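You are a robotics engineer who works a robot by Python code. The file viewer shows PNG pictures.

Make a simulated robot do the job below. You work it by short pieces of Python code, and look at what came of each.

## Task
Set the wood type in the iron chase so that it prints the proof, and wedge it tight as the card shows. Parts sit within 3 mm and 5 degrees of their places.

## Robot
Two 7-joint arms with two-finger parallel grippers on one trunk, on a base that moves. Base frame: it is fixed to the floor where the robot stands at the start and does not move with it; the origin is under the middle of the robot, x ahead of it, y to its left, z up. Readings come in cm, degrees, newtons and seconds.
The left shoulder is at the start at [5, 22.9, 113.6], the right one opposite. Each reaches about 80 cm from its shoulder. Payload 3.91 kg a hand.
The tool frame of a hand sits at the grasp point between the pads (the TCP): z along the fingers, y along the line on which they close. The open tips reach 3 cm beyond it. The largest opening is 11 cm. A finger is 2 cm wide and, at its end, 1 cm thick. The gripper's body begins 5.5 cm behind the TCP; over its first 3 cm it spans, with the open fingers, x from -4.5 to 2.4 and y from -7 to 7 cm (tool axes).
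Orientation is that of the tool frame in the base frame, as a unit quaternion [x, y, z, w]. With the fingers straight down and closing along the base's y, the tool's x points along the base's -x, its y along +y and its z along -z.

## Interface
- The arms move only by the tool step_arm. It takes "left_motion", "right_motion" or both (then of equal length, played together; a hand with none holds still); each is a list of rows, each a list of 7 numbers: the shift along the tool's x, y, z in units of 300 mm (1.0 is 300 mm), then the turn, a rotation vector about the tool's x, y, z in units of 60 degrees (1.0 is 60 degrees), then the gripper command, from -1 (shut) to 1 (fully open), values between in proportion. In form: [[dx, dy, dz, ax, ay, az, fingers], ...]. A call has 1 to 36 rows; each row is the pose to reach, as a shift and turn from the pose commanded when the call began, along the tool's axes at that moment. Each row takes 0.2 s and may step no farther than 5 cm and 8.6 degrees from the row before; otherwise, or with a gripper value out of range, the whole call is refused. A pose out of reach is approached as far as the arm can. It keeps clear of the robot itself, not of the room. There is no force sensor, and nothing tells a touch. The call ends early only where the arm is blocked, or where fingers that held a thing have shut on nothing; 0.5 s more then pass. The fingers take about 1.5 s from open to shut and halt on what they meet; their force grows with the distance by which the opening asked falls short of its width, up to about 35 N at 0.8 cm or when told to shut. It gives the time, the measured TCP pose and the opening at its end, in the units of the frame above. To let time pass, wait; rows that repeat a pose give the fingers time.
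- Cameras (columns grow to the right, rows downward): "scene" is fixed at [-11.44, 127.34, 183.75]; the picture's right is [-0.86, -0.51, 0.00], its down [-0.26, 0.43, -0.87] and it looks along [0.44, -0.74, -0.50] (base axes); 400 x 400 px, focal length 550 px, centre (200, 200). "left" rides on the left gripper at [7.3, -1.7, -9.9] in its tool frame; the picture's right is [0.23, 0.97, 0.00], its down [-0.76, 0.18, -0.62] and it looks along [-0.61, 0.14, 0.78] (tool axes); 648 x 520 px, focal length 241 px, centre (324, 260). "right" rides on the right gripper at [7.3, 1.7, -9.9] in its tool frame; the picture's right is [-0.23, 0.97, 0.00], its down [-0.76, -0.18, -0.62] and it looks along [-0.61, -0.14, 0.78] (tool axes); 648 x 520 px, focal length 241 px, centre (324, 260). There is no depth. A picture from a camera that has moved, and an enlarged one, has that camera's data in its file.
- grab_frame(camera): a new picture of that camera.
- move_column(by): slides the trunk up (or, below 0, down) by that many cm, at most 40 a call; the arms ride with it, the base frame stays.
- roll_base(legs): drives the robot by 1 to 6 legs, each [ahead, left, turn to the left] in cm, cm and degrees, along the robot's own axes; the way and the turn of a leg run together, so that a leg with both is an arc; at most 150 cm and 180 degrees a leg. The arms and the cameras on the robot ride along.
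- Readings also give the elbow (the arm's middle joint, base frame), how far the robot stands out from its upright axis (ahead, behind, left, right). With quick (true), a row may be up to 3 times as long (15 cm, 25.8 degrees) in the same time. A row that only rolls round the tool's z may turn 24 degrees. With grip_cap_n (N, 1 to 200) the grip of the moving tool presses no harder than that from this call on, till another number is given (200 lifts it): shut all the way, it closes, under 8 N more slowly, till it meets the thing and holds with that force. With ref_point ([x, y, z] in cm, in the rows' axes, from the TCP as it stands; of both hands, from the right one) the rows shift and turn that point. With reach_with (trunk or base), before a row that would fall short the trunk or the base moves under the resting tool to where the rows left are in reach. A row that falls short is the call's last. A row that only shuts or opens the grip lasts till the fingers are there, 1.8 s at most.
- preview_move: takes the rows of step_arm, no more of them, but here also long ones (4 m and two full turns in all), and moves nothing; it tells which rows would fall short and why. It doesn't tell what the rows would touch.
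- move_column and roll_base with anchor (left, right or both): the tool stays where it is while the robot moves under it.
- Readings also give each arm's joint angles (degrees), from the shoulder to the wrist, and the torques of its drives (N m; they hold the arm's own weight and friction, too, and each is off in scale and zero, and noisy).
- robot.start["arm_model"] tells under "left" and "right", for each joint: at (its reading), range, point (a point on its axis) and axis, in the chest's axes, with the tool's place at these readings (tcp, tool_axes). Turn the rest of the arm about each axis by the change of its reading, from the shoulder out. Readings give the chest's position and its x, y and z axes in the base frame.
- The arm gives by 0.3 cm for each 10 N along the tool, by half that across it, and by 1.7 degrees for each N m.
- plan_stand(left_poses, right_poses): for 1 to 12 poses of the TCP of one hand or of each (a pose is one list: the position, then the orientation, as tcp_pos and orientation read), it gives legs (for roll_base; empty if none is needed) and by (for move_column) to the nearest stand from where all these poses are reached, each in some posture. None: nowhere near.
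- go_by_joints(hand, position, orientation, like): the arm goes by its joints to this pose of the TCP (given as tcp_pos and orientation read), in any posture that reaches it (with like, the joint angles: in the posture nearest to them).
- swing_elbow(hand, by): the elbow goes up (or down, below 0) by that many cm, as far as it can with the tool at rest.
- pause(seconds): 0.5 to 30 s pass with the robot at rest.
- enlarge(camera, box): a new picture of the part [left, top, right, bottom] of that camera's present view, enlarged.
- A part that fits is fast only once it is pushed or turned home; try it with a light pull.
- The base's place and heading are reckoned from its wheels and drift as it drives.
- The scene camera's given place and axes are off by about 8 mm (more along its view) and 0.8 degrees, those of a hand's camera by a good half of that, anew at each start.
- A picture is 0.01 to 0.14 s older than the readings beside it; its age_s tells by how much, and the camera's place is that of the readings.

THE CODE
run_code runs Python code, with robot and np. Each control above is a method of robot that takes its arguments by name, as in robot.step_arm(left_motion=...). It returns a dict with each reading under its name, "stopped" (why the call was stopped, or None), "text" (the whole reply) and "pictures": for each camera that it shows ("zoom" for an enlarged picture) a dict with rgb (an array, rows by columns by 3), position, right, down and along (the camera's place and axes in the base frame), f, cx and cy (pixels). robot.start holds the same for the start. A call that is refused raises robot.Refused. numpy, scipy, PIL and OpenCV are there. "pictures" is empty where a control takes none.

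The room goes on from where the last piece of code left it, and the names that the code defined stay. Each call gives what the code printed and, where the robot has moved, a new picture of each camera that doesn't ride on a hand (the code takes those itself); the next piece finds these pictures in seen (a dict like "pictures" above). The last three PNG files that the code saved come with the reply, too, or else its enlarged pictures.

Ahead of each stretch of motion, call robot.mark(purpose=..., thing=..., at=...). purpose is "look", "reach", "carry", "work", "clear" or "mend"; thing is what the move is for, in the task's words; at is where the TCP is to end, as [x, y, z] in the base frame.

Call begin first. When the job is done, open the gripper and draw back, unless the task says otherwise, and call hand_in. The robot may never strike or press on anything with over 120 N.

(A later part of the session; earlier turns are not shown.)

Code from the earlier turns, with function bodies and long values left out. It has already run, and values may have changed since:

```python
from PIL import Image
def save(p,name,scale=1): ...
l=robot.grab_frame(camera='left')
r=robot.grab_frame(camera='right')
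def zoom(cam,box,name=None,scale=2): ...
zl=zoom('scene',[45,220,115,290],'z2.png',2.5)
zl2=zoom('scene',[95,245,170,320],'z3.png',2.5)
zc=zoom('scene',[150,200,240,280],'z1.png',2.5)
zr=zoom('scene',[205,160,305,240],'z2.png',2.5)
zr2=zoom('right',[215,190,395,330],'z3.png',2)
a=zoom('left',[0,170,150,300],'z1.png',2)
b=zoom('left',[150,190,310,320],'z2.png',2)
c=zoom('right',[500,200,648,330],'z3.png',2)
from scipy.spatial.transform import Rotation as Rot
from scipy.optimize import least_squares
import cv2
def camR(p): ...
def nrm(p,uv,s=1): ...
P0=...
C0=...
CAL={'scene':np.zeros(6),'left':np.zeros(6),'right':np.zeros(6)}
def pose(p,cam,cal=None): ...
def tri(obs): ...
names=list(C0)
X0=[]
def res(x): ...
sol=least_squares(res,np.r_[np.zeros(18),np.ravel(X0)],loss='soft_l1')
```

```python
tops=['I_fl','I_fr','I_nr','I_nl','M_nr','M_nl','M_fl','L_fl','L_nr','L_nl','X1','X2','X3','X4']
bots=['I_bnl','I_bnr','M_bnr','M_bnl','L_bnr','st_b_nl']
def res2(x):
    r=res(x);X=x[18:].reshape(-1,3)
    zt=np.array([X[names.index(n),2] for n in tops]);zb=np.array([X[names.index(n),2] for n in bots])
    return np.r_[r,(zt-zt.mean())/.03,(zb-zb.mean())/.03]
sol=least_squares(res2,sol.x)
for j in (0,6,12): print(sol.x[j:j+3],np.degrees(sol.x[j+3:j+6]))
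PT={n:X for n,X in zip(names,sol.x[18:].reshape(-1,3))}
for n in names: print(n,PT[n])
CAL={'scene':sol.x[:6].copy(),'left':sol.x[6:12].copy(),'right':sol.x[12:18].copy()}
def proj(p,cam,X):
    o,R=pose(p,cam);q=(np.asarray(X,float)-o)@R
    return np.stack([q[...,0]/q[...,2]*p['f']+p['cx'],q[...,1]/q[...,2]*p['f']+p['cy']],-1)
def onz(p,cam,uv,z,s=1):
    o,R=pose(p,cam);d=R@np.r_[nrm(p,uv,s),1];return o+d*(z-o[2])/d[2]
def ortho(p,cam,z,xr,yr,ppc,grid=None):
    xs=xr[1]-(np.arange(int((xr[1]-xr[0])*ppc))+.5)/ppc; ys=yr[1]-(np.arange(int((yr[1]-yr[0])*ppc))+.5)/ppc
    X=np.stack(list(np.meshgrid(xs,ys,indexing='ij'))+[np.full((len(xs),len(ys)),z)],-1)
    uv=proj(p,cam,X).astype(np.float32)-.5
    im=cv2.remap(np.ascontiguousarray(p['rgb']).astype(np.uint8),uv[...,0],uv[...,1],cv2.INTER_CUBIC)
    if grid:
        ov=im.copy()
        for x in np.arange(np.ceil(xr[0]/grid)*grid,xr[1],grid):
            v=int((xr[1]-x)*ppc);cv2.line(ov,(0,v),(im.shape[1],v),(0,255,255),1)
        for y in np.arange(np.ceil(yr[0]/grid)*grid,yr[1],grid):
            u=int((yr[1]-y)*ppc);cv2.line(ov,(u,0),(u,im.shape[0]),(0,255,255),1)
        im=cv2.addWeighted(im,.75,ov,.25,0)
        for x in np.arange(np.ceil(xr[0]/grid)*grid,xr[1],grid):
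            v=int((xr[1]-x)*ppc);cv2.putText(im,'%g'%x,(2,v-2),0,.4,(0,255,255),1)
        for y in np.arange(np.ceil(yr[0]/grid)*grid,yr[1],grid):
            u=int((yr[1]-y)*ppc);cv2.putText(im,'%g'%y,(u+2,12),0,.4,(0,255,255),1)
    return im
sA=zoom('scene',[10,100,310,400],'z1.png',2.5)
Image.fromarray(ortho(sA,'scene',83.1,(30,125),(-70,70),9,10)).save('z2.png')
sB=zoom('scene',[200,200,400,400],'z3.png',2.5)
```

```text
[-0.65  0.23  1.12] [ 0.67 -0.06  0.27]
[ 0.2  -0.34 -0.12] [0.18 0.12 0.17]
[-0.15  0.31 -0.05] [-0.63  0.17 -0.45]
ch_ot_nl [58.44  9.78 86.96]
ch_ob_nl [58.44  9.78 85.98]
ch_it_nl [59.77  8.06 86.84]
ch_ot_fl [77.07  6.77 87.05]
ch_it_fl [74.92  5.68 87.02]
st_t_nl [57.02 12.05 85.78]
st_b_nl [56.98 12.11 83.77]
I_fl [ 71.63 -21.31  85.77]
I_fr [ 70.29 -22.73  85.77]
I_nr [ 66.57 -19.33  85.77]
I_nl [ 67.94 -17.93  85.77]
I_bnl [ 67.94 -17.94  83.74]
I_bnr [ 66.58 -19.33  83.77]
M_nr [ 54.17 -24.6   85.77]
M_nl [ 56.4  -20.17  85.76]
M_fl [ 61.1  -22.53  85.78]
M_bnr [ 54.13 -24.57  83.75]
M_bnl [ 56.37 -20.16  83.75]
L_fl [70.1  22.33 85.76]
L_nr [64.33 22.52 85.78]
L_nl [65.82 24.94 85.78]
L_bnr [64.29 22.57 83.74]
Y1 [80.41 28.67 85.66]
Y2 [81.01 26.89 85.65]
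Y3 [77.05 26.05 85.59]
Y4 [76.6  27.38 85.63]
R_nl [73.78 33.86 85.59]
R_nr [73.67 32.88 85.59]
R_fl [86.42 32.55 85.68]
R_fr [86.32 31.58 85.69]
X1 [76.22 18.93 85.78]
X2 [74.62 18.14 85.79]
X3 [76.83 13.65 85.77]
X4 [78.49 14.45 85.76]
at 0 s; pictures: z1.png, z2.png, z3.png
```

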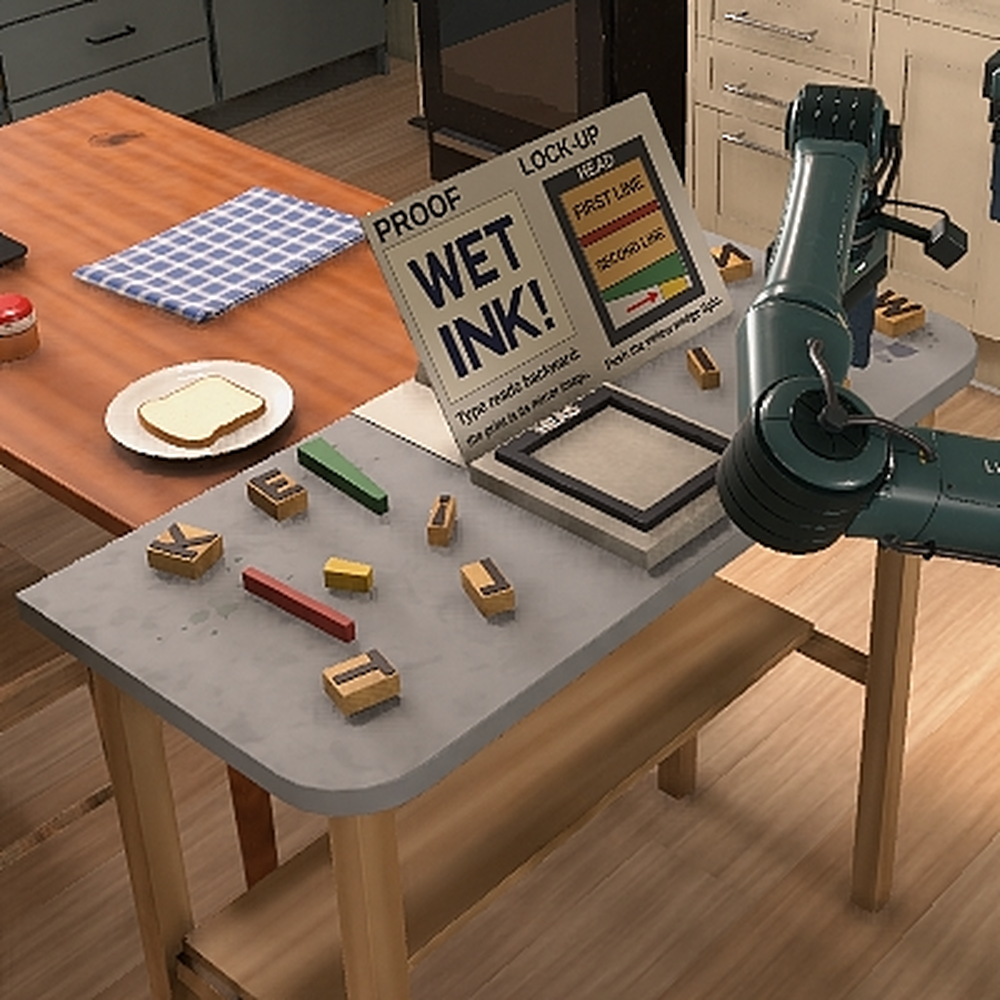

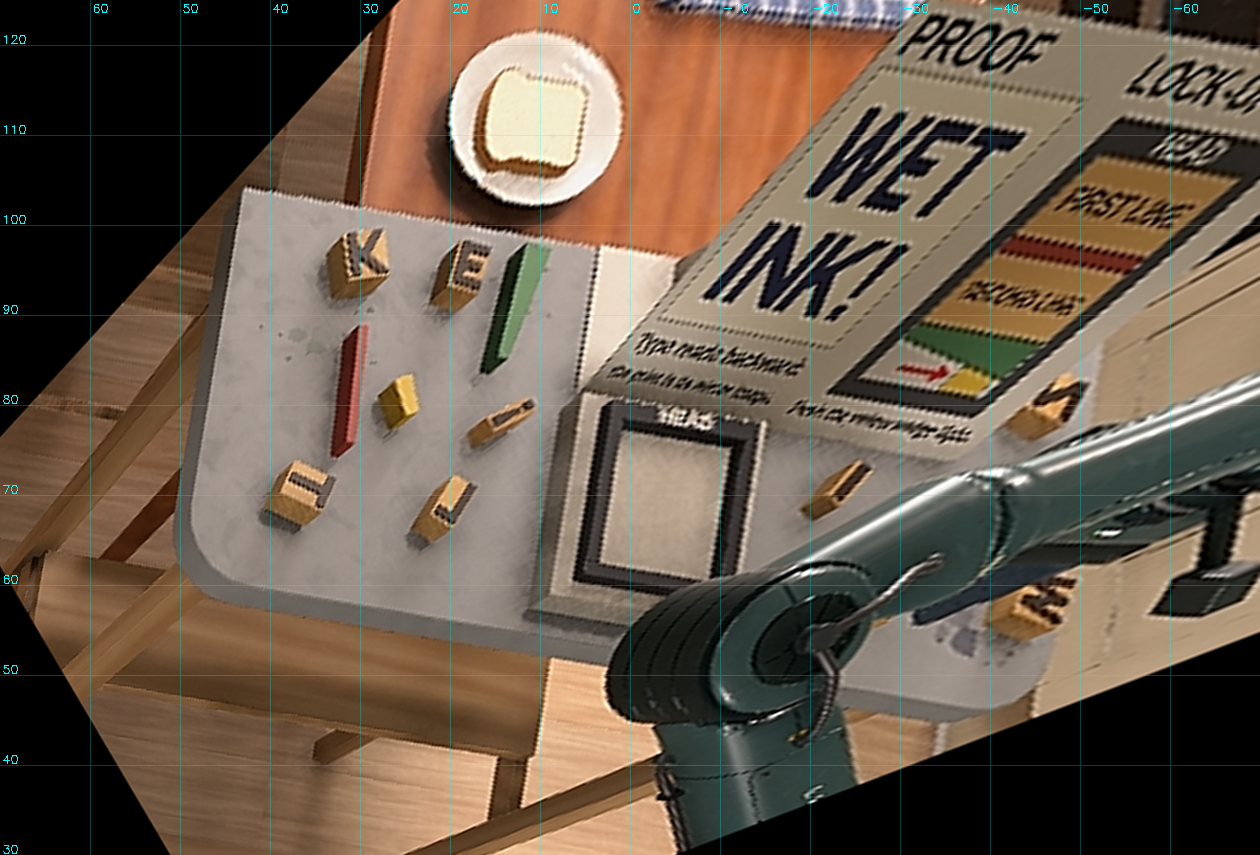

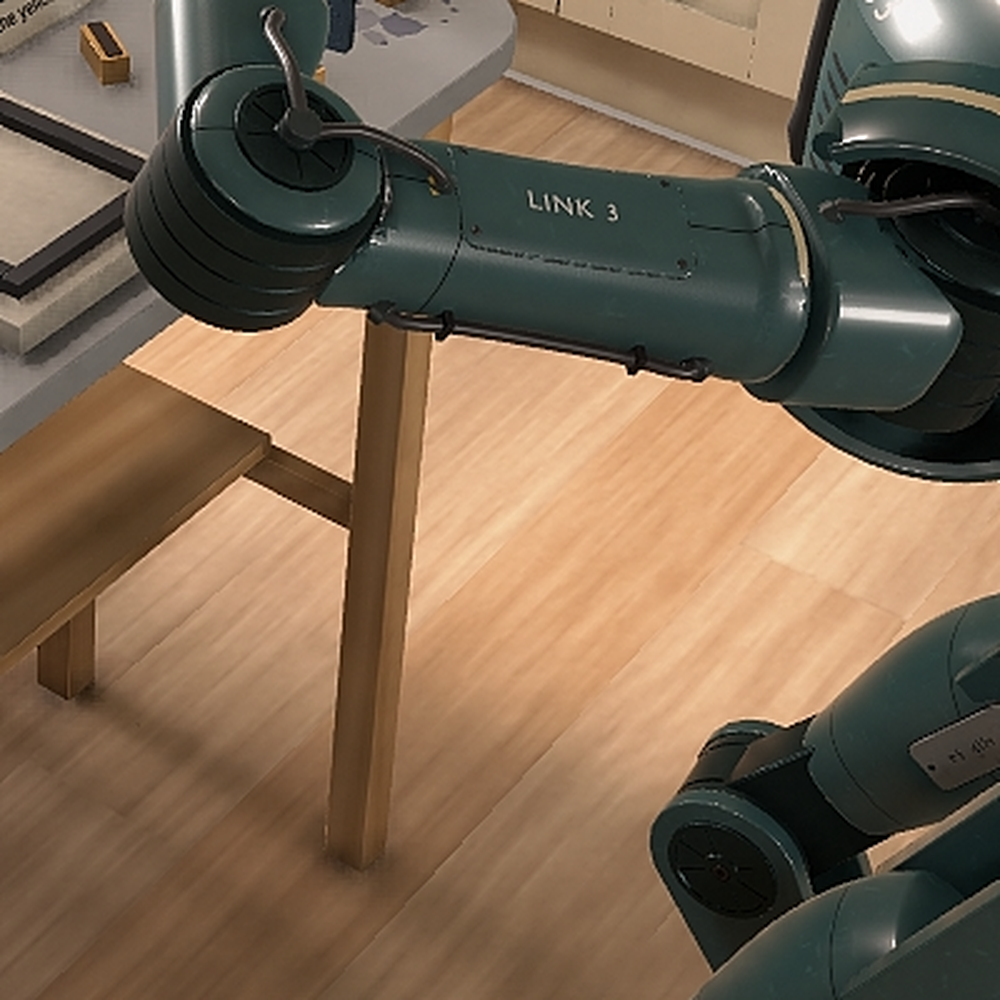

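```python
L0=l['pictures']['left'];R0=r['pictures']['right']
def ray(p,cam,uv,s=1):
    o,R=pose(p,cam);return o,R@np.r_[nrm(p,uv,s),1]
print('legs',tri([ray(L0,'left',(290,148),1.5),ray(R0,'right',(445,203),1.5)]),tri([ray(L0,'left',(545,255),1.5),ray(R0,'right',(703,190),1.5)]))
print('leg scene',onz(sA,'scene',(872,910),0,2.5))
print('shelf',tri([ray(L0,'left',(202,226),1.5),ray(sA,'scene',(812,622),2.5)]))
print('card bl',onz(sA,'scene',(467,462),83.9,2.5),'br',onz(sA,'scene',(735,310),83.9,2.5))
for z in (100,103,106,109): print(z,onz(sA,'scene',(361,219),z,2.5),onz(sA,'scene',(643,93),z,2.5))
t1=zoom('left',[230,0,430,100],'z1.png',1.2)
t2=zoom('right',[280,0,648,150],'z2.png',1.2)
t3=zoom('scene',[250,40,400,190],'z3.png',2.5)
```

```text
legs [ 52.99 -38.27  -3.38] [67.43 44.39 -7.48]
leg scene [ 51.33 -36.22   0.  ]
shelf [ 64.06 -39.77  40.04]
card bl [81.11  5.94 83.9 ] br [ 73.04 -34.94  83.9 ]
100 [102.46  -6.51 100.  ] [ 94.79 -51.44 100.  ]
103 [ 98.37  -1.68 103.  ] [ 90.99 -45.   103.  ]
106 [ 94.29   3.14 106.  ] [ 87.18 -38.55 106.  ]
109 [ 90.21   7.96 109.  ] [ 83.38 -32.1  109.  ]
at 0 s; pictures: z1.png, z2.png, z3.png
```

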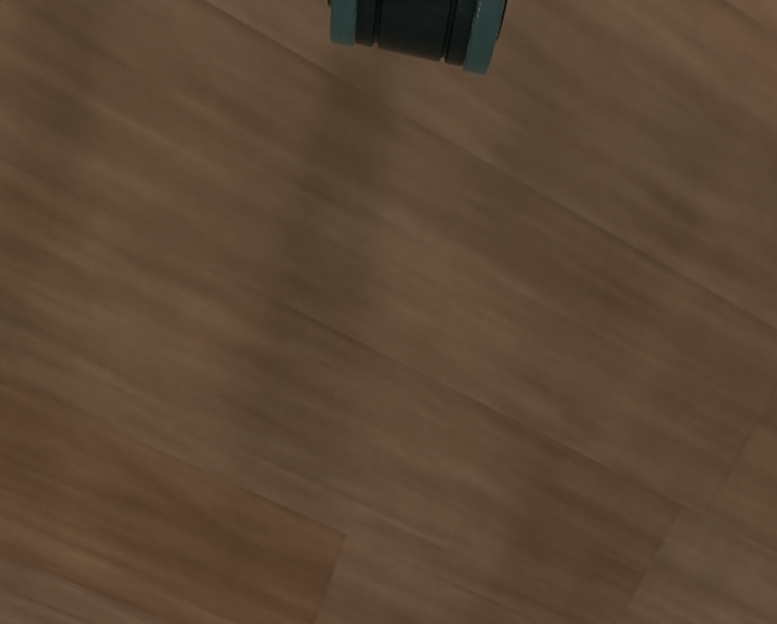

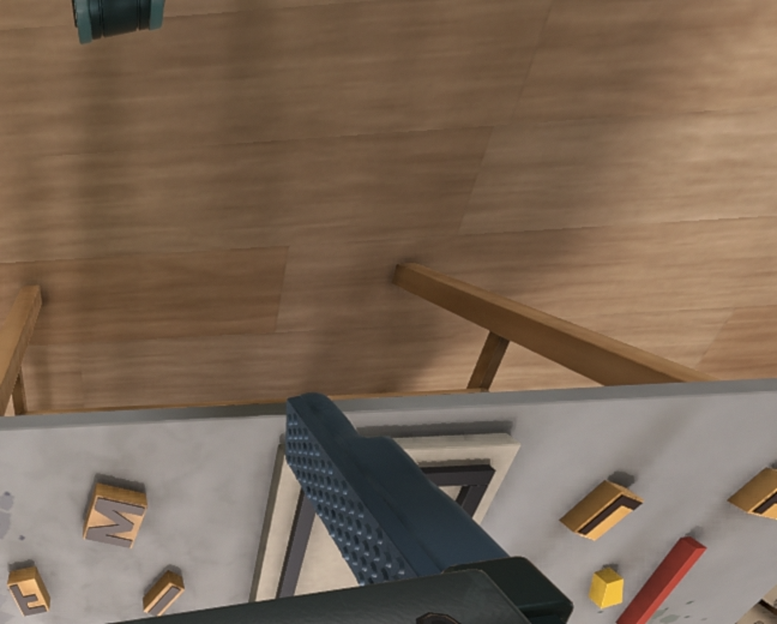

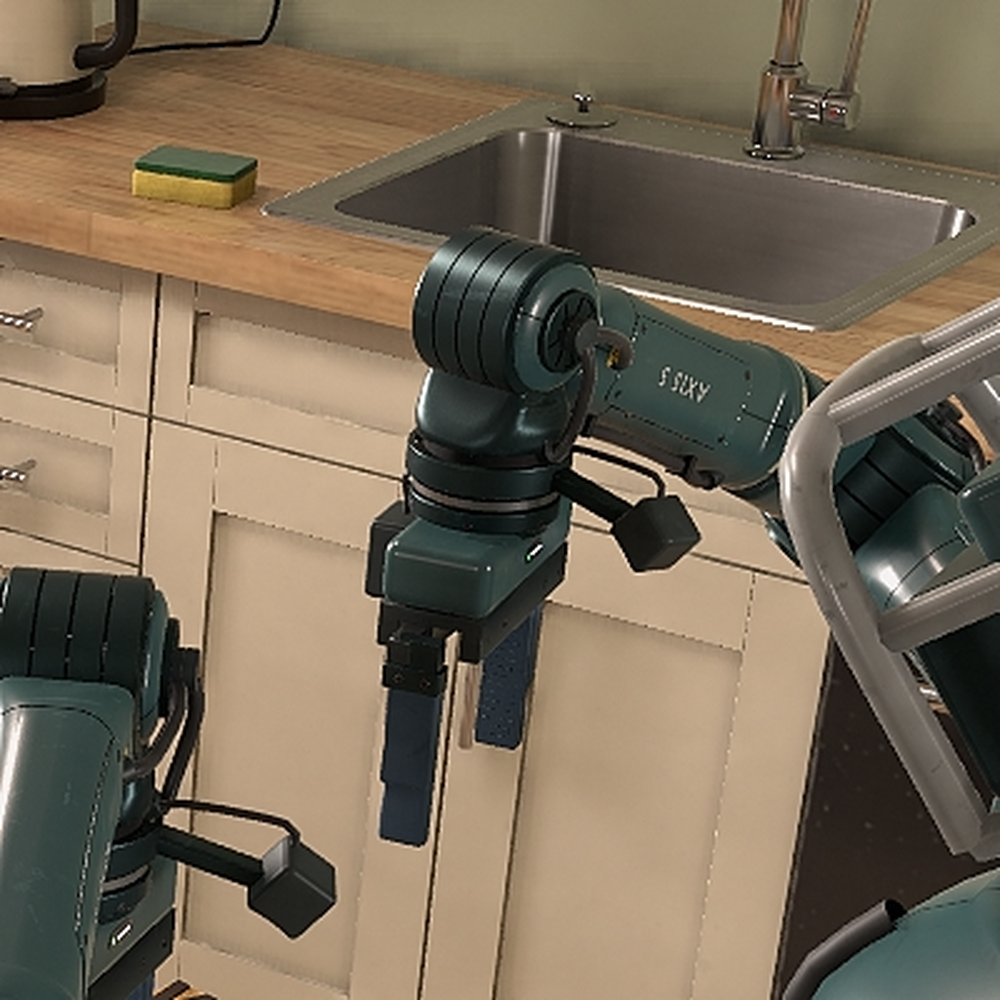

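```python
ZT=83.76
def quad(p,cam,uvs,z,s): return np.array([onz(p,cam,uv,z,s) for uv in uvs])
def desc(n,Q):
    Q=np.array(Q);e=np.roll(Q,-1,0)-Q
    print(n,'c',Q.mean(0),'len',np.linalg.norm(e[:,:2],axis=1),'hd',np.degrees(np.arctan2(e[:,1],e[:,0])))
Q={}
Q['K']=quad(zl,'scene',[(126,637),(329,685),(449,578),(253,526)],ZT+2,2.5)
Q['E']=quad(zl,'scene',[(556,355),(688,447),(817,386),(686,297)],ZT+2,2.5)
Q['T']=quad(zl2,'scene',[(155,751),(244,852),(464,757),(375,661)],ZT+2,2.5)
Q['X']=[PT[k] for k in('X1','X2','X3','X4')]
Q['I']=[PT[k] for k in('I_fl','I_nl','I_nr','I_fr')]
Q['Y']=[PT[k] for k in('Y1','Y4','Y3','Y2')]
Q['R']=[PT[k] for k in('R_fl','R_nl','R_nr','R_fr')]
Q['G']=np.array([onz(zl,'scene',(773,204),ZT+1.85,2.5),onz(zl2,'scene',(379,65),ZT+1.85,2.5),onz(zl2,'scene',(418,45),ZT+1.85,2.5),onz(zl,'scene',(871,156),ZT+1.85,2.5)])
Q['Wpart']=quad(zr,'scene',[(729,467),(826,425),(676,434)],ZT+2,2.5)
Q['Wpart2']=quad(zr2,'right',[(343,449),(346,595),(240,440)],ZT+2,2)
Q['Npart']=quad(a,'left',[(108,860),(93,962),(0,826)],ZT+2,2)
Q['Npart2']=quad(zr,'scene',[(309,281),(210,304),(243,231)],ZT+2,2.5)
Q['chase']=quad(zc,'scene',[(177,449),(588,648),(478,271)],87.0,2.5)
for n in Q: desc(n,Q[n])
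print(Q['Wpart'],Q['Wpart2'],Q['Npart'],Q['Npart2'],Q['chase'],sep='\n')
def Ryaw(yaw): return Rot.from_euler('z',yaw,degrees=True)*Rot.from_quat([0,1,0,0])
def P7(x,y,z,yaw): return [float(v) for v in [x,y,z,*Ryaw(yaw).as_quat()]]
ps=robot.plan_stand(left_poses=[P7(94,32,88,-68),P7(94,32,95,-68),P7(92,21,88,-100),P7(89,14,88,-10),P7(68,38,88,-10),P7(72,4,90,81),P7(60,4,90,-9)],right_poses=[P7(77,-44,88,-20),P7(57,-42,88,170),P7(71,-4,90,-99)])
print(ps['text'])
```

```text
K c [93.92 31.8  85.76] len [4.92 4.17 4.97 4.39] hd [-169.6   -84.07    7.89   96.65]
E c [92.49 20.74 85.76] len [5.04 3.38 4.98 3.39] hd [ 165.29 -105.54  -14.8    73.5 ]
T c [68.84 38.09 85.76] len [3.85 5.02 3.78 5.03] hd [ 156.48 -113.86  -23.76   65.27]
X c [76.54 16.29 85.77] len [1.78 5.   1.84 5.02] hd [-153.69  -63.84   25.76  116.89]
I c [ 69.11 -20.33  85.77] len [5.   1.96 5.04 1.95] hd [ 137.5  -134.44  -42.41   46.79]
Y c [78.77 27.25 85.63] len [4.02 1.4  4.04 1.87] hd [-161.32  -71.15   11.96  108.49]
R c [80.05 32.72 85.64] len [12.71  0.98 12.72  0.98] hd [174.1  -96.47  -5.89  84.11]
G c [88.98 14.94 85.61] len [12.76  1.16 12.91  2.8 ] hd [ 165.83 -104.1   -21.47   76.98]
Wpart c [ 55.54 -40.17  85.76] len [5.09 5.66 3.01] hd [-110.65   37.34  153.78]
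Wpart2 c [ 56.58 -39.63  85.76] len [5.63 6.24 2.89] hd [ -20.83 -173.23   71.11]
Npart c [ 78.83 -41.19  85.76] len [4.96 5.08 2.12] hd [-29.08 175.33  70.01]
Npart2 c [ 77.58 -43.3   85.76] len [4.37 6.48 4.97] hd [ 56.77 -73.22 149.14]
chase c [69.07  2.24 87.  ] len [15.51 20.13 13.02] hd [170.29 -50.    79.59]
[[ 55.23 -38.14  85.76]
 [ 53.44 -42.9   85.76]
 [ 57.94 -39.47  85.76]]
[[ 55.14 -38.05  85.76]
 [ 60.4  -40.05  85.76]
 [ 54.21 -40.79  85.76]]
[[ 77.63 -39.73  85.76]
 [ 81.96 -42.13  85.76]
 [ 76.9  -41.72  85.76]]
[[ 75.36 -43.67  85.76]
 [ 77.76 -40.02  85.76]
 [ 79.63 -46.22  85.76]]
[[74.96  5.63 87.  ]
 [59.67  8.25 87.  ]
 [72.6  -7.17 87.  ]]
legs: [[37.5, 0.0, 0.0], [0.0, 0.0, -15.0]]
by: 10.0
at 0 s; pictures: scene
```

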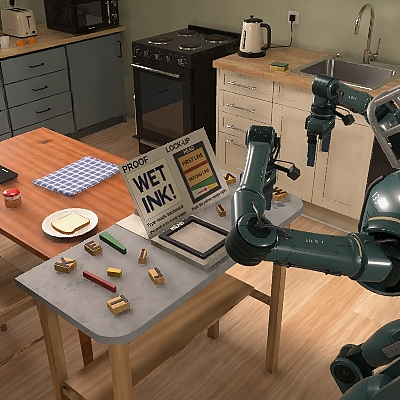

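```python
S0={}
for nm,bx in {'KE':[46,218,113,285],'G':[85,218,152,285],'YRX':[78,245,145,312],'TL':[100,255,167,322],'ch':[156,203,223,270],'I':[195,165,262,232],'W':[245,170,312,237]}.items():
    S0[nm]=zoom('scene',bx)
AM=robot.start['arm_model']
def fk(h,q):
    m=AM[h];R=np.eye(3);t=np.zeros(3);pts=[]
    for i in range(7):
        p=np.array(m['point'][i]);ax=np.array(m['axis'][i]);ax=ax/np.linalg.norm(ax)
        pts.append(R@p+t)
        Ri=Rot.from_rotvec(ax*np.radians(q[i]-m['at'][i])).as_matrix()
        t=R@(p-Ri@p)+t;R=R@Ri
    return R@np.array(m['tcp'])+t,R@np.array(m['tool_axes']).T,np.array(pts)
def ik(h,pos,Rm,q0,w=0.002):
    rg=np.array(AM[h]['range'])
    def f(q):
        p,R,_=fk(h,q);return np.r_[p-pos,30*Rot.from_matrix(R.T@Rm).as_rotvec(),w*(q-q0)[:6]]
    s=least_squares(f,np.clip(q0,rg[:,0]+.1,rg[:,1]-.1),bounds=(rg[:,0],rg[:,1]))
    return s.x,np.linalg.norm(s.fun[:6])
def test(h,lst,bx,by,bh,cz=113.5):
    for nm,x,y,z,yaw in lst:
        Rb=Rot.from_euler('z',bh,degrees=True)
        pos=Rb.inv().apply([x-bx,y-by,z-cz]);Rm=(Rb.inv()*Ryaw(yaw)).as_matrix()
        q0=np.array([80,40,-75,90,-80,90,-130+(yaw-bh)*(1 if h=='left' else -1)],float)
        q,e=ik(h,pos,Rm,q0);print(h,nm,q.round(0),'err %.2f'%e,'elbow',fk(h,q)[2][3].round(0))
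test('left',[('E',92.5,20.7,88,255),('T',68.8,38,88,-24),('T',68.8,38,88,156),('K',94,32,88,279),('X',76.5,16.3,88,206),('R',80,32.7,88,174),('G',89,15,88,166),('Y',78.8,27,88,109),('pl',72,4,90,80),('pl',72,4,90,260),('pl2',63,5,90,80),('y',60,-3,90,170)],31.5,6.5,-9.7)
test('right',[('W',57,-41.4,88,-200.7),('I',69,-20,88,-132),('N',78.7,-43,88,-300),('pl',71,-4,90,-100),('pl',63,-1,90,-280)],31.5,6.5,-9.7)
save(S0['ch'],'z1.png',3);save(S0['I'],'z2.png',2.5)
```

```text
left E [ 80.  34. -85.  67. -97.  86. 117.] err 0.00 elbow [31. 39. -4.]
left T [  71.   90.  -84.  127.  -98.   79. -156.] err 0.00 elbow [ 7. 54. -1.]
left T [ 71.  90. -84. 127. -98.  79.  24.] err 0.00 elbow [ 7. 54. -1.]
left K [ 80.  44. -84.  62. -96.  86. 127.] err 0.00 elbow [28. 43. -4.]
left X [  76.   45.  -85.  109. -101.   89.  100.] err 0.00 elbow [28. 43. -5.]
left R [ 74.  67. -82. 105. -98.  85.  41.] err 0.00 elbow [19. 51. -4.]
left G [ 80.  31. -86.  75. -98.  87.  39.] err 0.00 elbow [32. 37. -5.]
left Y [ 74.  60. -83. 108. -99.  87. -14.] err 0.00 elbow [21. 49. -4.]
left pl [ 80.  24. -87. 105. -99.  91.  -9.] err 0.00 elbow [34. 34. -5.]
left pl [ 80.  24. -87. 105. -99.  91. 171.] err 0.00 elbow [34. 34. -5.]
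left pl2 [  79.   24.  -89.  123. -100.   92.    8.] err 0.00 elbow [34. 34. -5.]
left y [ 81.   7. -91. 113. -99.  92. 105.] err 0.00 elbow [36. 25. -5.]
right W [ 71.  92. -84. 117. -96.  78.  37.] err 0.00 elbow [  6. -54.  -0.]
right I [  75.   50.  -84.  113. -101.   88.    5.] err 0.00 elbow [ 26. -45.  -5.]
right N [ 78.  52. -82.  66. -96.  86. 124.] err 0.00 elbow [ 25. -46.  -4.]
right pl [ 81.  23. -88. 104. -99.  91.  -9.] err 0.00 elbow [ 34. -33.  -5.]
right pl [  51.   16.  -63.  117. -119.  115.  172.] err 2.39 elbow [ 29. -30. -18.]
at 0 s; pictures: z1.png, z2.png
```

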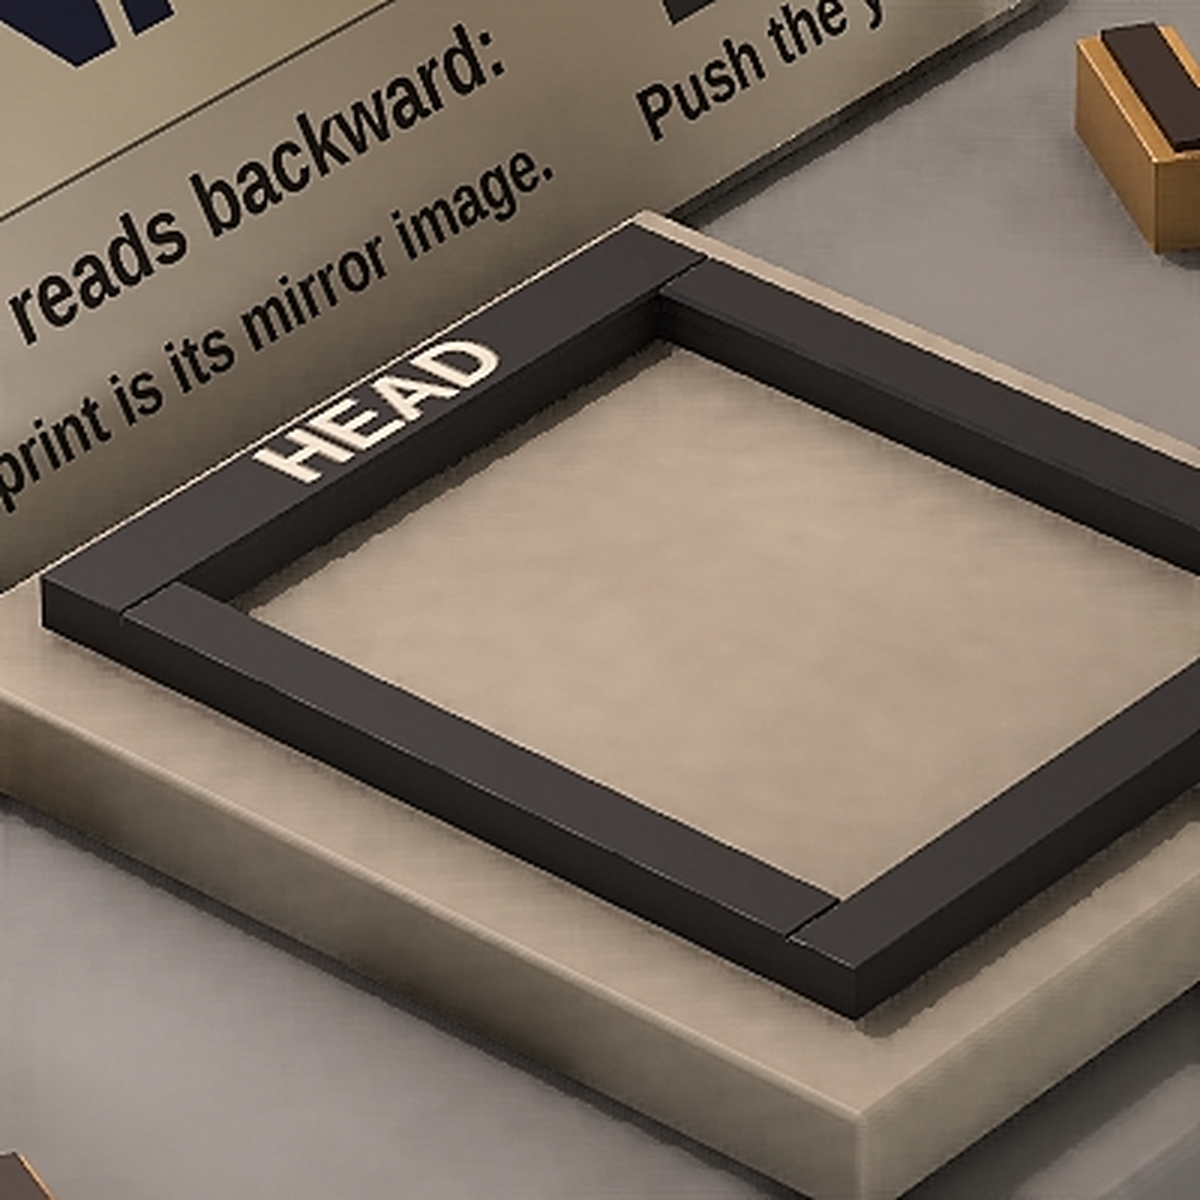

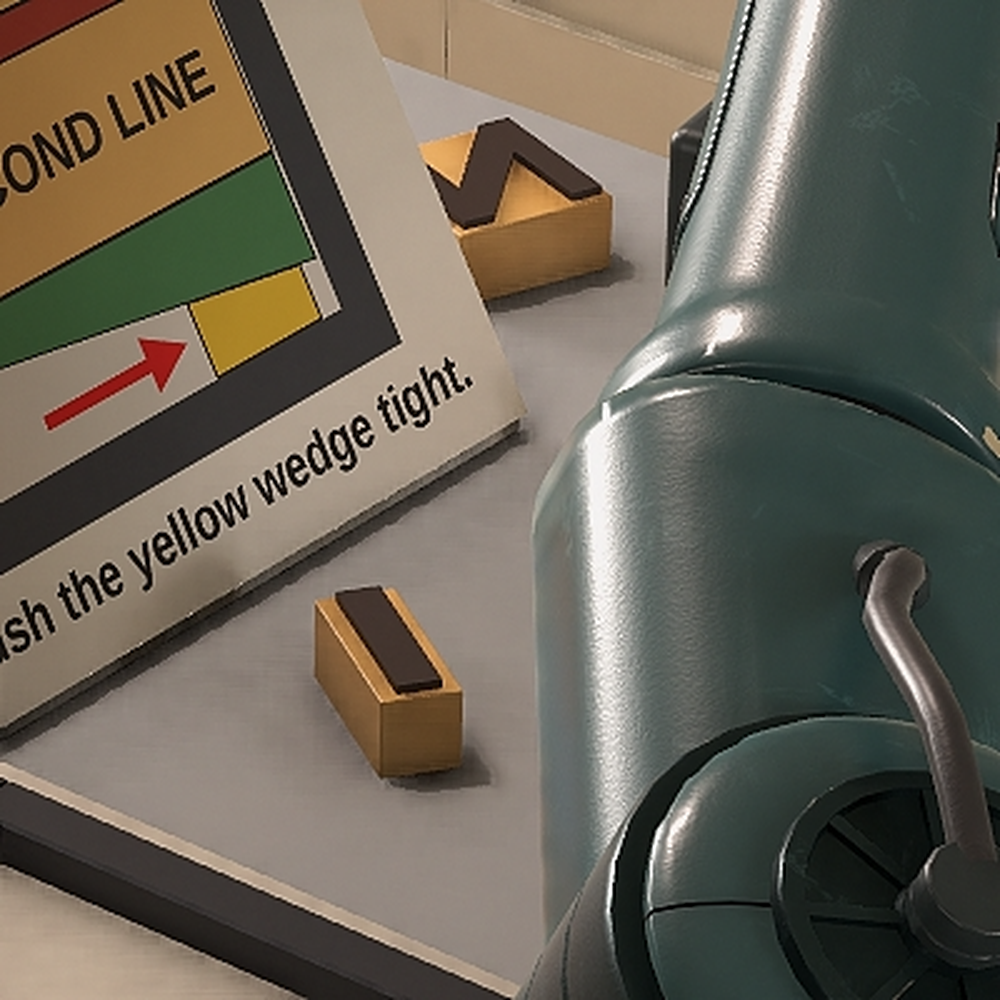

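```python
robot.mark(purpose='reach',thing='wood type on the table',at=[63.5,-20.0,115.4])
m=robot.roll_base(legs=[[30.9,9.0,-9.6]])
print(m['text'])
l=robot.grab_frame(camera='left'); r=robot.grab_frame(camera='right')
print(l.keys()); print(l['text'])
save(l['pictures']['left'],'l.png',1.5); save(r['pictures']['right'],'r.png',1.5)
```

```text
time_s: 2.5
left_tcp_pos: [72.2, 15.07, 112.38]
left_orientation: [0.084, 0.996, 0.0, 0.001]
left_width: 11.03
left_joint angles: [109.0, 42.3, -78.9, 109.3, -68.1, 107.1, -108.3]
left_joint torques: [10.72, -0.51, 4.24, -1.03, 0.06, 0.1, 0.11]
left_elbow: [65.94, 42.98, 121.87]
right_tcp_pos: [63.67, -20.63, 115.36]
right_orientation: [0.085, 0.996, 0.0, 0.001]
right_width: 10.99
right_joint angles: [108.0, 49.8, -70.6, 112.0, -64.7, 115.2, -110.0]
right_joint torques: [8.8, -0.63, 5.59, -2.16, 0.12, -0.1, 0.15]
right_elbow: [48.93, -42.96, 120.85]
trunk travel left (down, up): [-35.6, 14.7]
robot x, y, heading: [31.51, 6.07, -9.6]
stands out: [43.0, 29.5, 48.7, 52.1]
chest position: [31.53, 5.92, 113.47]
chest axes: [[0.9858, -0.1681, -0.0003], [0.1681, 0.9858, -0.0001], [0.0003, 0.0001, 1.0]]
dict_keys(['stopped', 'text', 'taken', 'pictures'])
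taken
at 2 s; pictures: scene, l.png, r.png
```

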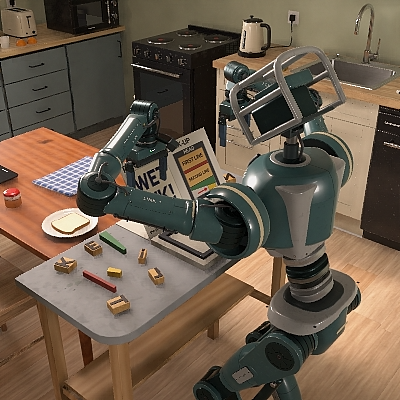

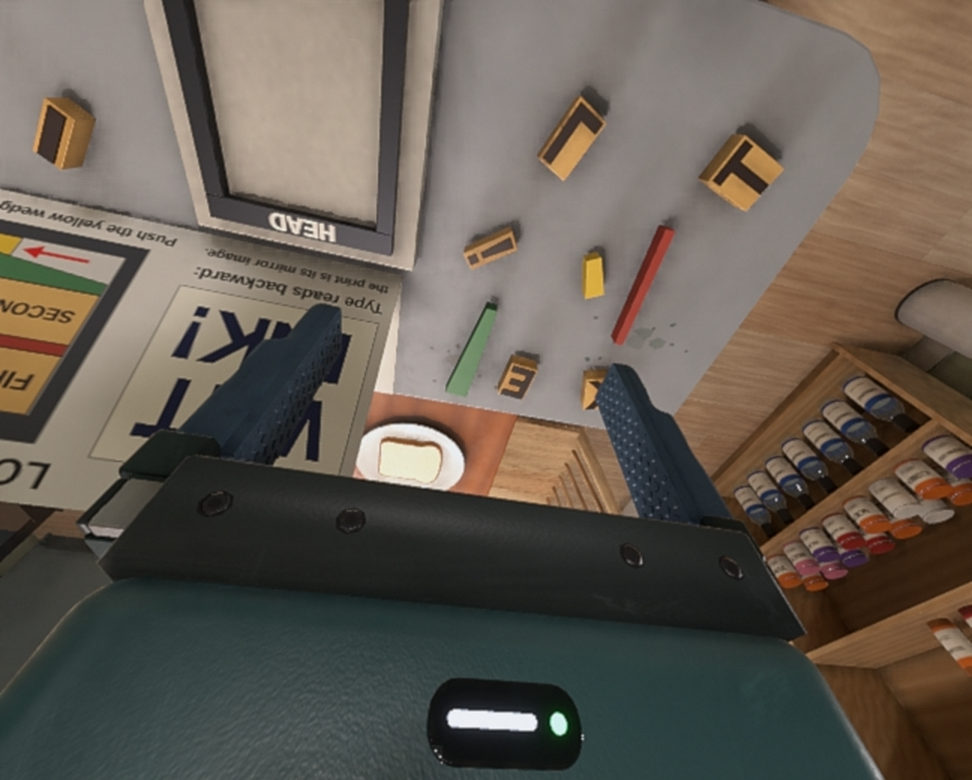

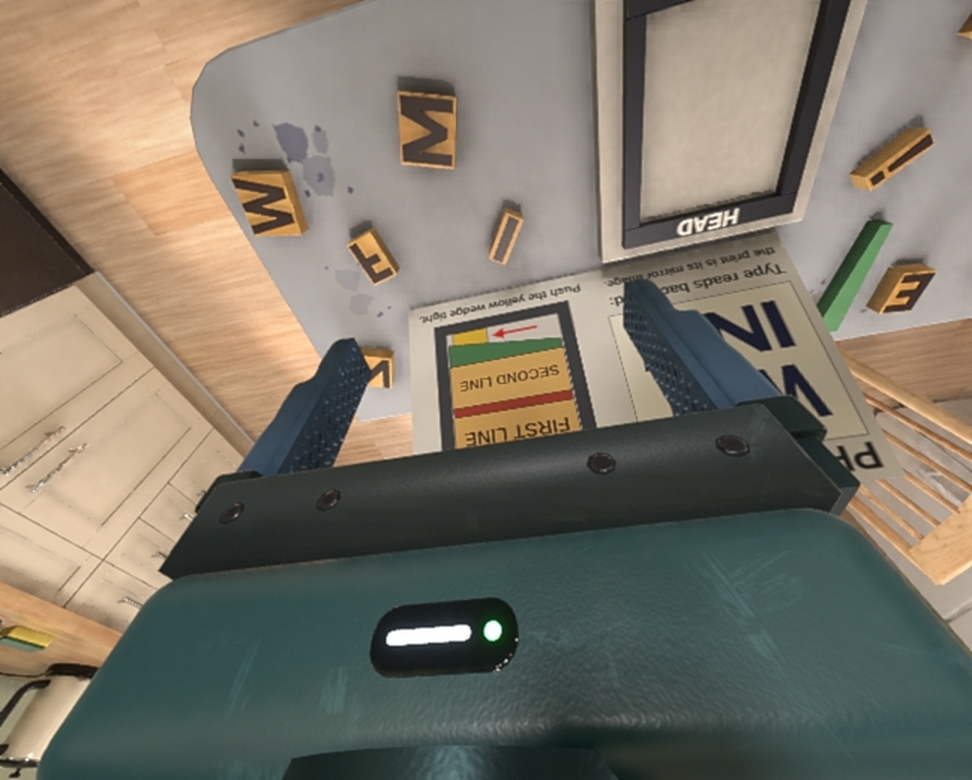

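```python
import time
PAR={};PRI={}
def setp(k,v,s): PAR[k]=np.atleast_1d(np.array(v,float));PRI[k]=(PAR[k].copy(),np.broadcast_to(np.array(s,float),PAR[k].shape).copy())
for h in('left','right'):
    setp('he_'+h,np.zeros(6),[.35]*3+[np.radians(.4)]*3);PAR['he_'+h]=CAL[h].copy()
setp('he_scene',CAL['scene'],[1.5]*3+[np.radians(1)]*3)
setp('zt',83.76,1);setp('stone',2.2,.2);setp('bl',5.0,.02);setp('bh',2.0,.03);setp('fh',1.85,.1)
setp('chd',[15.45,13.0,1.5,1.5,2.0,1.0],[.1,.1,.05,.05,.05,.03])
for k,w in dict(W=5.6,E=3.38,T=3.8,I=1.95,N=4.5,K=4.35,X=1.82,M=5.25,L=2.85).items(): setp('w'+k,w,.15)
setp('dR',[1.0,12.72],.08);setp('dG',[1.2,2.8,12.75],.08);setp('dY',[1.9,1.4,4.0],.08)
for k,v in dict(W=(56.9,-41.4,-110.7),E=(92.49,20.74,165.2),T=(68.84,38.09,-114.2),I=(69.11,-20.33,-42.5),N=(78.7,-43,-30),K=(93.92,31.8,188),X=(76.54,16.29,116.5),R=(80.05,32.72,-95.9),Y=(78.5,28.02,-71.3),M=(57.63,-23.57,-116.7),L=(67.2,22.42,-31.4),C=(66.13,.54,-9.8)).items(): setp('p'+k,v,[2,2,10])
setp('pG',[*((Q['G'][0]+Q['G'][1])/2)[:2],75.85],[2,2,10])
def poly(k,P):
    k=k[0]
    if k=='R': a,b=P['dR']/2;return np.array([[a,-b],[a,b],[-a,b],[-a,-b]]),P['fh'][0]
    if k=='G': n,w,L=P['dG'];return np.array([[0,-L/2],[0,L/2],[-n,L/2],[-w,-L/2]]),P['fh'][0]
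    if k=='Y': w,n,L=P['dY'];return np.array([[n,-L/2],[w,L/2],[0,L/2],[0,-L/2]]),P['fh'][0]
    a,b=P['bl'][0]/2,P['w'+k][0]/2;return np.array([[a,-b],[a,b],[-a,b],[-a,-b]]),P['bh'][0]
def rz(d): c,s=np.cos(np.radians(d)),np.sin(np.radians(d));return np.array([[c,-s,0],[s,c,0],[0,0,1]])
def verts(k,P=None):
    P=P or PAR;p=P['p'+k]
    if k[0]=='C':
        a,b,s,f,hd,h=P['chd'];a/=2;b/=2
        I=np.array([[a,-b],[a,b],[-a,b],[-a,-b]]);O=np.array([[a+hd,-b-s],[a+hd,b+s],[-a-f,b+s],[-a-f,-b-s]])
        V=np.r_[np.c_[O,[0]*4],np.c_[O,[h]*4],np.c_[I,[0]*4],np.c_[I,[h]*4]];z=P['zt'][0]+P['stone'][0]
    else:
        g,h=poly(k,P);V=np.r_[np.c_[g,[0]*4],np.c_[g,[h]*4]]
        z=P['zt'][0] if len(k)==1 else (p[3] if len(p)>3 else P['zt'][0]+P['stone'][0])
        if len(p)>4: V=V@Rot.from_euler('xy',p[4:6],degrees=True).as_matrix().T
    return V@rz(p[2]).T+[p[0],p[1],z]
VIEWS={}
def rod(v): return cv2.Rodrigues(np.asarray(v,float))[0]
def vpose(v,P=None):
    P=P or PAR;V=VIEWS[v];d=P['he_'+V['cam']]+P['v_'+v]
    return V['o']+V['R']@d[:3],V['R']@rod(d[3:])
def vproj(v,p,X,P=None):
    o,R=vpose(v,P);q=(np.asarray(X,float)-o)@R
    return np.stack([q[...,0]/q[...,2]*p['f']+p['cx'],q[...,1]/q[...,2]*p['f']+p['cy']],-1)
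def vonz(v,p,uv,z,s=1):
    o,R=vpose(v);d=R@np.r_[nrm(p,uv,s),1];return o+d*(z-o[2])/d[2]
def addtile(v,k,mg=10):
    V=VIEWS[v];p=V['full'];H,W=p['rgb'].shape[:2]
    uv=vproj(v,p,verts(k));lo=uv.min(0)-mg;hi=uv.max(0)+mg
    lo=np.maximum(lo,0);hi=np.minimum(hi,[W,H]);c=(lo+hi)/2
    w=min(max(hi[0]-lo[0],(hi[1]-lo[1])*W/H,W/6),W);hh=w*H/W
    c=np.clip(c,[w/2,hh/2],[W-w/2,H-hh/2])
    V['tiles'][k]=p if w>.9*W else zoom(V['cam'],[int(c[0]-w/2),int(c[1]-hh/2),int(c[0]+w/2),int(c[1]+hh/2)])
def capture(v,cam,objs,mg=10):
    p=robot.grab_frame(camera=cam)['pictures'][cam]
    VIEWS[v]=dict(cam=cam,o=np.array(p['position']),R=camR(p),full=p,tiles={},obs={},pts=[],state=dict(ST))
    setp('v_'+v,np.zeros(6),[.03]*3+[np.radians(.08)]*3)
    for k in objs: addtile(v,k,mg)
ST={k:v for k,v in m.items() if k!='pictures'}
def vis_edges(k,o):
    V=verts(k);E=[]
    def front(i,j,sg=1):
        e=V[j]-V[i];n=sg*np.array([e[1],-e[0],0]);n/=np.linalg.norm(n);d=o-V[i+4];return np.degrees(np.arctan2(n@d,d[2]))
    fr=[front(i,(i+1)%4) for i in range(4)]
    for i in range(4):
        j=(i+1)%4
        if fr[i]>0: E.append((i,j,1))
        elif k[0] in 'CRGY' or fr[i]>-33: E.append((i+4,j+4,1))
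        if k[0]!='C' and (fr[i]>0)!=(fr[j]>0): E.append((j,j+4,1) if fr[i]>0 else (j+4,j,1))
    if k[0]=='C':
        for i in range(4):
            j=(i+1)%4
            E.append((8+j,8+i,1) if front(8+i,8+j,-1)>0 else (12+j,12+i,1))
    return E
def feat(k,rgb):
    f=cv2.GaussianBlur(rgb.astype(np.float32),(0,0),.8);R,G,B=f[...,0],f[...,1],f[...,2]
    if k[0]=='C': return -(R+G+B)/3
    if k[0]=='G': return 2*(G-(R+B)/2)
    if k[0]=='R': return R-(G+B)/2*1.1
    return R-1.12*B
def fingermask(rgb):
    f=cv2.GaussianBlur(rgb.astype(np.float32),(0,0),1.5);R,G,B=f[...,0],f[...,1],f[...,2]
    return cv2.dilate(((B>R*1.25+3)&(G>R*1.1)&(B>G*.95)).astype(np.uint8),np.ones((5,5)))
def measure(v,k,win=.3,skip=(),occ=(),minsc=2.0):
    V=VIEWS[v];p=V['tiles'][k];o,R=vpose(v);X=verts(k);F=feat(k,p['rgb']);M=fingermask(p['rgb']);H,W=F.shape;out=[]
    for q in occ:
        cv2.fillConvexPoly(M,cv2.convexHull(vproj(v,p,verts(q)).astype(np.int32)),1)
    if V['cam']!='scene':
        body={'left':[(0,330),(60,310),(100,280),(500,335),(560,420),(648,520),(0,520)],'right':[(0,450),(135,310),(530,255),(580,320),(648,420),(648,520),(0,520)]}[V['cam']]
        fu=V['full'];b=(np.array(body)-[fu['cx'],fu['cy']])/fu['f']*p['f']+[p['cx'],p['cy']];cv2.fillPoly(M,[b.astype(np.int32)],1)
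    for i,j,_ in vis_edges(k,o):
        if (i,j) in skip or (j,i) in skip: continue
        T=np.linspace(.1,.9,60);S=X[i]+T[:,None]*(X[j]-X[i]);dep=(S-o)@R[:,2]
        if dep.min()<3: continue
        uv=vproj(v,p,S);e=uv[-1]-uv[0];L=np.linalg.norm(e)
        if L<12: continue
        e/=L;n=np.array([-e[1],e[0]])
        w=max(2.5,win*p['f']/dep.mean());offs=np.arange(-w-1,w+1.01,.25)
        G=(uv[:,None,:]+offs[None,:,None]*n-.5).astype(np.float32)
        ok=(G[...,0].min(1)>1)&(G[...,0].max(1)<W-2)&(G[...,1].min(1)>1)&(G[...,1].max(1)<H-2)
        ok&=cv2.remap(M,G[...,0],G[...,1],cv2.INTER_NEAREST).max(1)==0
        if ok.sum()<12: continue
        G=G[ok];u=uv[ok];s=(u-u[0])@e
        if s[-1]<10: continue
        pr=cv2.remap(F,G[...,0],G[...,1],cv2.INTER_CUBIC);g=pr[:,:-8]-pr[:,8:];of=offs[4:-4]
        g=cv2.GaussianBlur(g,(0,0),sigmaX=2,sigmaY=.8)/2
        b=g.argmax(1);d=of[b];sc=g.max(1);good=(sc>minsc)&(b>0)&(b<len(of)-1)
        if good.sum()<10: continue
        best=None;idx=np.flatnonzero(good);rs=np.random.RandomState(0)
        for _ in range(80):
            a_,b_=rs.choice(idx,2,replace=False)
            if abs(s[a_]-s[b_])<.2*s[-1]: continue
            inl=good&(np.abs(d-(d[a_]+(d[b_]-d[a_])*(s-s[a_])/(s[b_]-s[a_])))<.7)
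            if best is None or inl.sum()>best.sum(): best=inl
        if best is None or best.sum()<max(10,.45*len(s)): continue
        cf=np.polyfit(s[best],d[best],1);ss=np.percentile(s[best],[12,88])
        pts=[u[0]+t*e+np.polyval(cf,t)*n for t in ss]
        sig=np.hypot(.5/p['f'],.012/dep.mean())*(1.5 if abs(i-j)==4 else 1)
        for q in pts: out.append((i,j,*nrm(p,q),sig))
    V['obs'][k]=np.array(out);return len(out)//2
def vres(v,P):
    V=VIEWS[v];o,R=vpose(v,P);r=[np.zeros(0)]
    for k,ob in V['obs'].items():
        if len(ob)==0: continue
        q=(verts(k,P)-o)@R;l_=np.cross(q[ob[:,0].astype(int)],q[ob[:,1].astype(int)])
        r.append((l_[:,0]*ob[:,2]+l_[:,1]*ob[:,3]+l_[:,2])/np.hypot(l_[:,0],l_[:,1])/ob[:,4])
    for k,i,x,y,sg in V['pts']:
        q=(verts(k,P)[i]-o)@R;r.append((q[:2]/q[2]-[x,y])/sg)
    return np.concatenate(r)
EXTRA=[]
def solve(keys=None,views=None,show=()):
    views=views or list(VIEWS);keys=keys or list(PAR);sz=[len(PAR[k]) for k in keys];ix=np.r_[0,np.cumsum(sz)]
    def un(x):
        P=dict(PAR);P.update({k:x[ix[i]:ix[i+1]] for i,k in enumerate(keys)});return P
    def rob(r): return np.sign(r)*np.sqrt(4*np.log1p(r*r/4))
    def f(x):
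        P=un(x);return np.concatenate([rob(vres(v,P)) for v in views]+[e(P) for e in EXTRA]+[(P[k]-PRI[k][0])/PRI[k][1] for k in keys])
    s=least_squares(f,np.concatenate([PAR[k] for k in keys]),x_scale=np.concatenate([PRI[k][1] for k in keys]),max_nfev=25,ftol=1e-5)
    PAR.update({k:v.copy() for k,v in un(s.x).items()});sd=np.sqrt(np.diag(np.linalg.inv(s.jac.T@s.jac)))
    for i,k in enumerate(keys):
        if k in show:
            a,b=PAR[k].copy(),sd[ix[i]:ix[i+1]].copy()
            if k[:2] in('he','v_'): a[3:]=np.degrees(a[3:]);b[3:]=np.degrees(b[3:])
            print(k,a,'+-',b)
    if show: print({v:(len(vres(v,PAR)),round(float(np.median(np.abs(vres(v,PAR)))),2)) for v in views[-4:] if len(vres(v,PAR))})
def overlay(v,k,objs=None,scale=1,p=None):
    V=VIEWS[v];p=p or V['tiles'][k];im=cv2.resize(np.ascontiguousarray(p['rgb']).astype(np.uint8),None,fx=scale,fy=scale,interpolation=cv2.INTER_CUBIC)
    for q in objs or [k]:
        X=verts(q);uv=vproj(v,p,X)*scale-.5
        E=[(i,j) for i,j,_ in vis_edges(q,vpose(v)[0])]+[(4+i,4+(i+1)%4) for i in range(4)]+([(12+i,12+(i+1)%4) for i in range(4)] if q[0]=='C' else [])
        for i,j in E: cv2.line(im,tuple(int(t) for t in uv[i]*16),tuple(int(t) for t in uv[j]*16),(0,255,255),1,cv2.LINE_AA,4)
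        for ob in V['obs'].get(q,[]):
            cv2.circle(im,(int((ob[2]*p['f']+p['cx'])*scale),int((ob[3]*p['f']+p['cy'])*scale)),3,(255,0,255),1)
    return im
def sheet(ims,name,cols=3,w=None):
    if w: ims=[cv2.resize(i,(w,int(i.shape[0]*w/i.shape[1])),interpolation=cv2.INTER_AREA) for i in ims]
    H=max(i.shape[0] for i in ims);W=max(i.shape[1] for i in ims);cols=min(cols,len(ims));rows=-(-len(ims)//cols);S=np.zeros((rows*H,cols*W,3),np.uint8)
    for n,i in enumerate(ims): S[n//cols*H:n//cols*H+i.shape[0],n%cols*W:n%cols*W+i.shape[1]]=i
    Image.fromarray(S).save(name)
capture('l1','left','CIXLTYRGE');capture('r1','right','CWMIXGE');capture('s1','scene','KEGRYXLT')
for win in (.9,.3,.12):
    print([(v,[measure(v,k,win) for k in VIEWS[v]['tiles']]) for v in VIEWS]);t0=time.time()
    solve(show=() if win>.2 else [k for k in PAR]);print(time.time()-t0)
sheet([overlay('l1',k) for k in VIEWS['l1']['tiles']],'z1.png',3,480)
sheet([overlay('r1',k) for k in 'CWMIXG'],'z2.png',3,480)
```

```text
[('l1', [5, 4, 5, 6, 4, 5, 5, 6, 5]), ('r1', [5, 6, 5, 6, 5, 4, 4]), ('s1', [4, 4, 6, 6, 6, 5, 5, 5])]
3.0901639461517334
[('l1', [6, 4, 6, 6, 5, 6, 6, 6, 5]), ('r1', [6, 6, 5, 6, 5, 4, 5]), ('s1', [4, 4, 6, 6, 6, 5, 5, 5])]
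1.1132152080535889
[('l1', [5, 4, 6, 6, 5, 6, 6, 6, 5]), ('r1', [6, 6, 5, 6, 5, 4, 5]), ('s1', [4, 4, 6, 6, 6, 5, 5, 5])]
he_left [ 0.3  -0.37  0.2   0.31 -0.34  0.27] +- [0.24 0.24 0.24 0.13 0.18 0.2 ]
he_right [ 0.06  0.64 -0.12 -0.14 -0.08 -0.33] +- [0.24 0.24 0.24 0.13 0.17 0.2 ]
he_scene [-0.72  1.04  3.01  0.85  0.16  0.29] +- [0.65 0.3  0.48 0.1  0.23 0.16]
zt [83.63] +- [0.26]
stone [2.22] +- [0.03]
bl [4.99] +- [0.01]
bh [2.06] +- [0.02]
fh [1.87] +- [0.02]
chd [15.45 12.99  1.49  1.5   2.19  1.03] +- [0.1  0.04 0.02 0.05 0.02 0.03]
wW [5.61] +- [0.02]
wE [3.37] +- [0.02]
wT [3.8] +- [0.02]
wI [1.98] +- [0.02]
wN [4.5] +- [0.15]
wK [4.35] +- [0.05]
wX [1.78] +- [0.01]
wM [5.32] +- [0.02]
wL [2.89] +- [0.02]
dR [ 0.97 12.71] +- [0.02 0.04]
dG [ 1.16  2.77 12.71] +- [0.02 0.02 0.04]
dY [1.92 1.42 3.99] +- [0.02 0.02 0.02]
pW [  56.29  -41.5  -110.58] +- [0.29 0.27 0.31]
pE [ 91.65  20.27 164.  ] +- [0.26 0.26 0.33]
pT [  68.24   37.61 -115.09] +- [0.27 0.25 0.3 ]
pI [ 68.47 -20.46 -43.07] +- [0.25 0.24 0.3 ]
pN [ 78.7 -43.  -30. ] +- [ 2.  2. 10.]
pK [ 92.97  31.32 187.38] +- [0.27 0.27 0.81]
pX [ 75.85  15.91 116.27] +- [0.24 0.24 0.31]
pR [ 79.36  32.18 -96.5 ] +- [0.26 0.25 0.26]
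pY [ 77.81  27.56 -71.9 ] +- [0.25 0.25 0.46]
pM [  57.02  -23.77 -117.1 ] +- [0.26 0.24 0.31]
pL [ 66.6   22.08 -32.26] +- [0.24 0.23 0.32]
pC [65.35  0.26 -9.65] +- [0.24 0.23 0.25]
pG [88.43 15.47 75.4 ] +- [0.25 0.26 0.26]
v_l1 [ 0.   -0.    0.    0.01 -0.01  0.01] +- [0.03 0.03 0.03 0.08 0.08 0.08]
v_r1 [ 0.    0.   -0.   -0.01 -0.   -0.01] +- [0.03 0.03 0.03 0.08 0.08 0.08]
v_s1 [-0.  0.  0.  0.  0.  0.] +- [0.03 0.03 0.03 0.08 0.08 0.08]
{'l1': (98, 0.24), 'r1': (74, 0.26), 's1': (82, 0.13)}
0.7028868198394775
at 2 s; pictures: z1.png, z2.png
```

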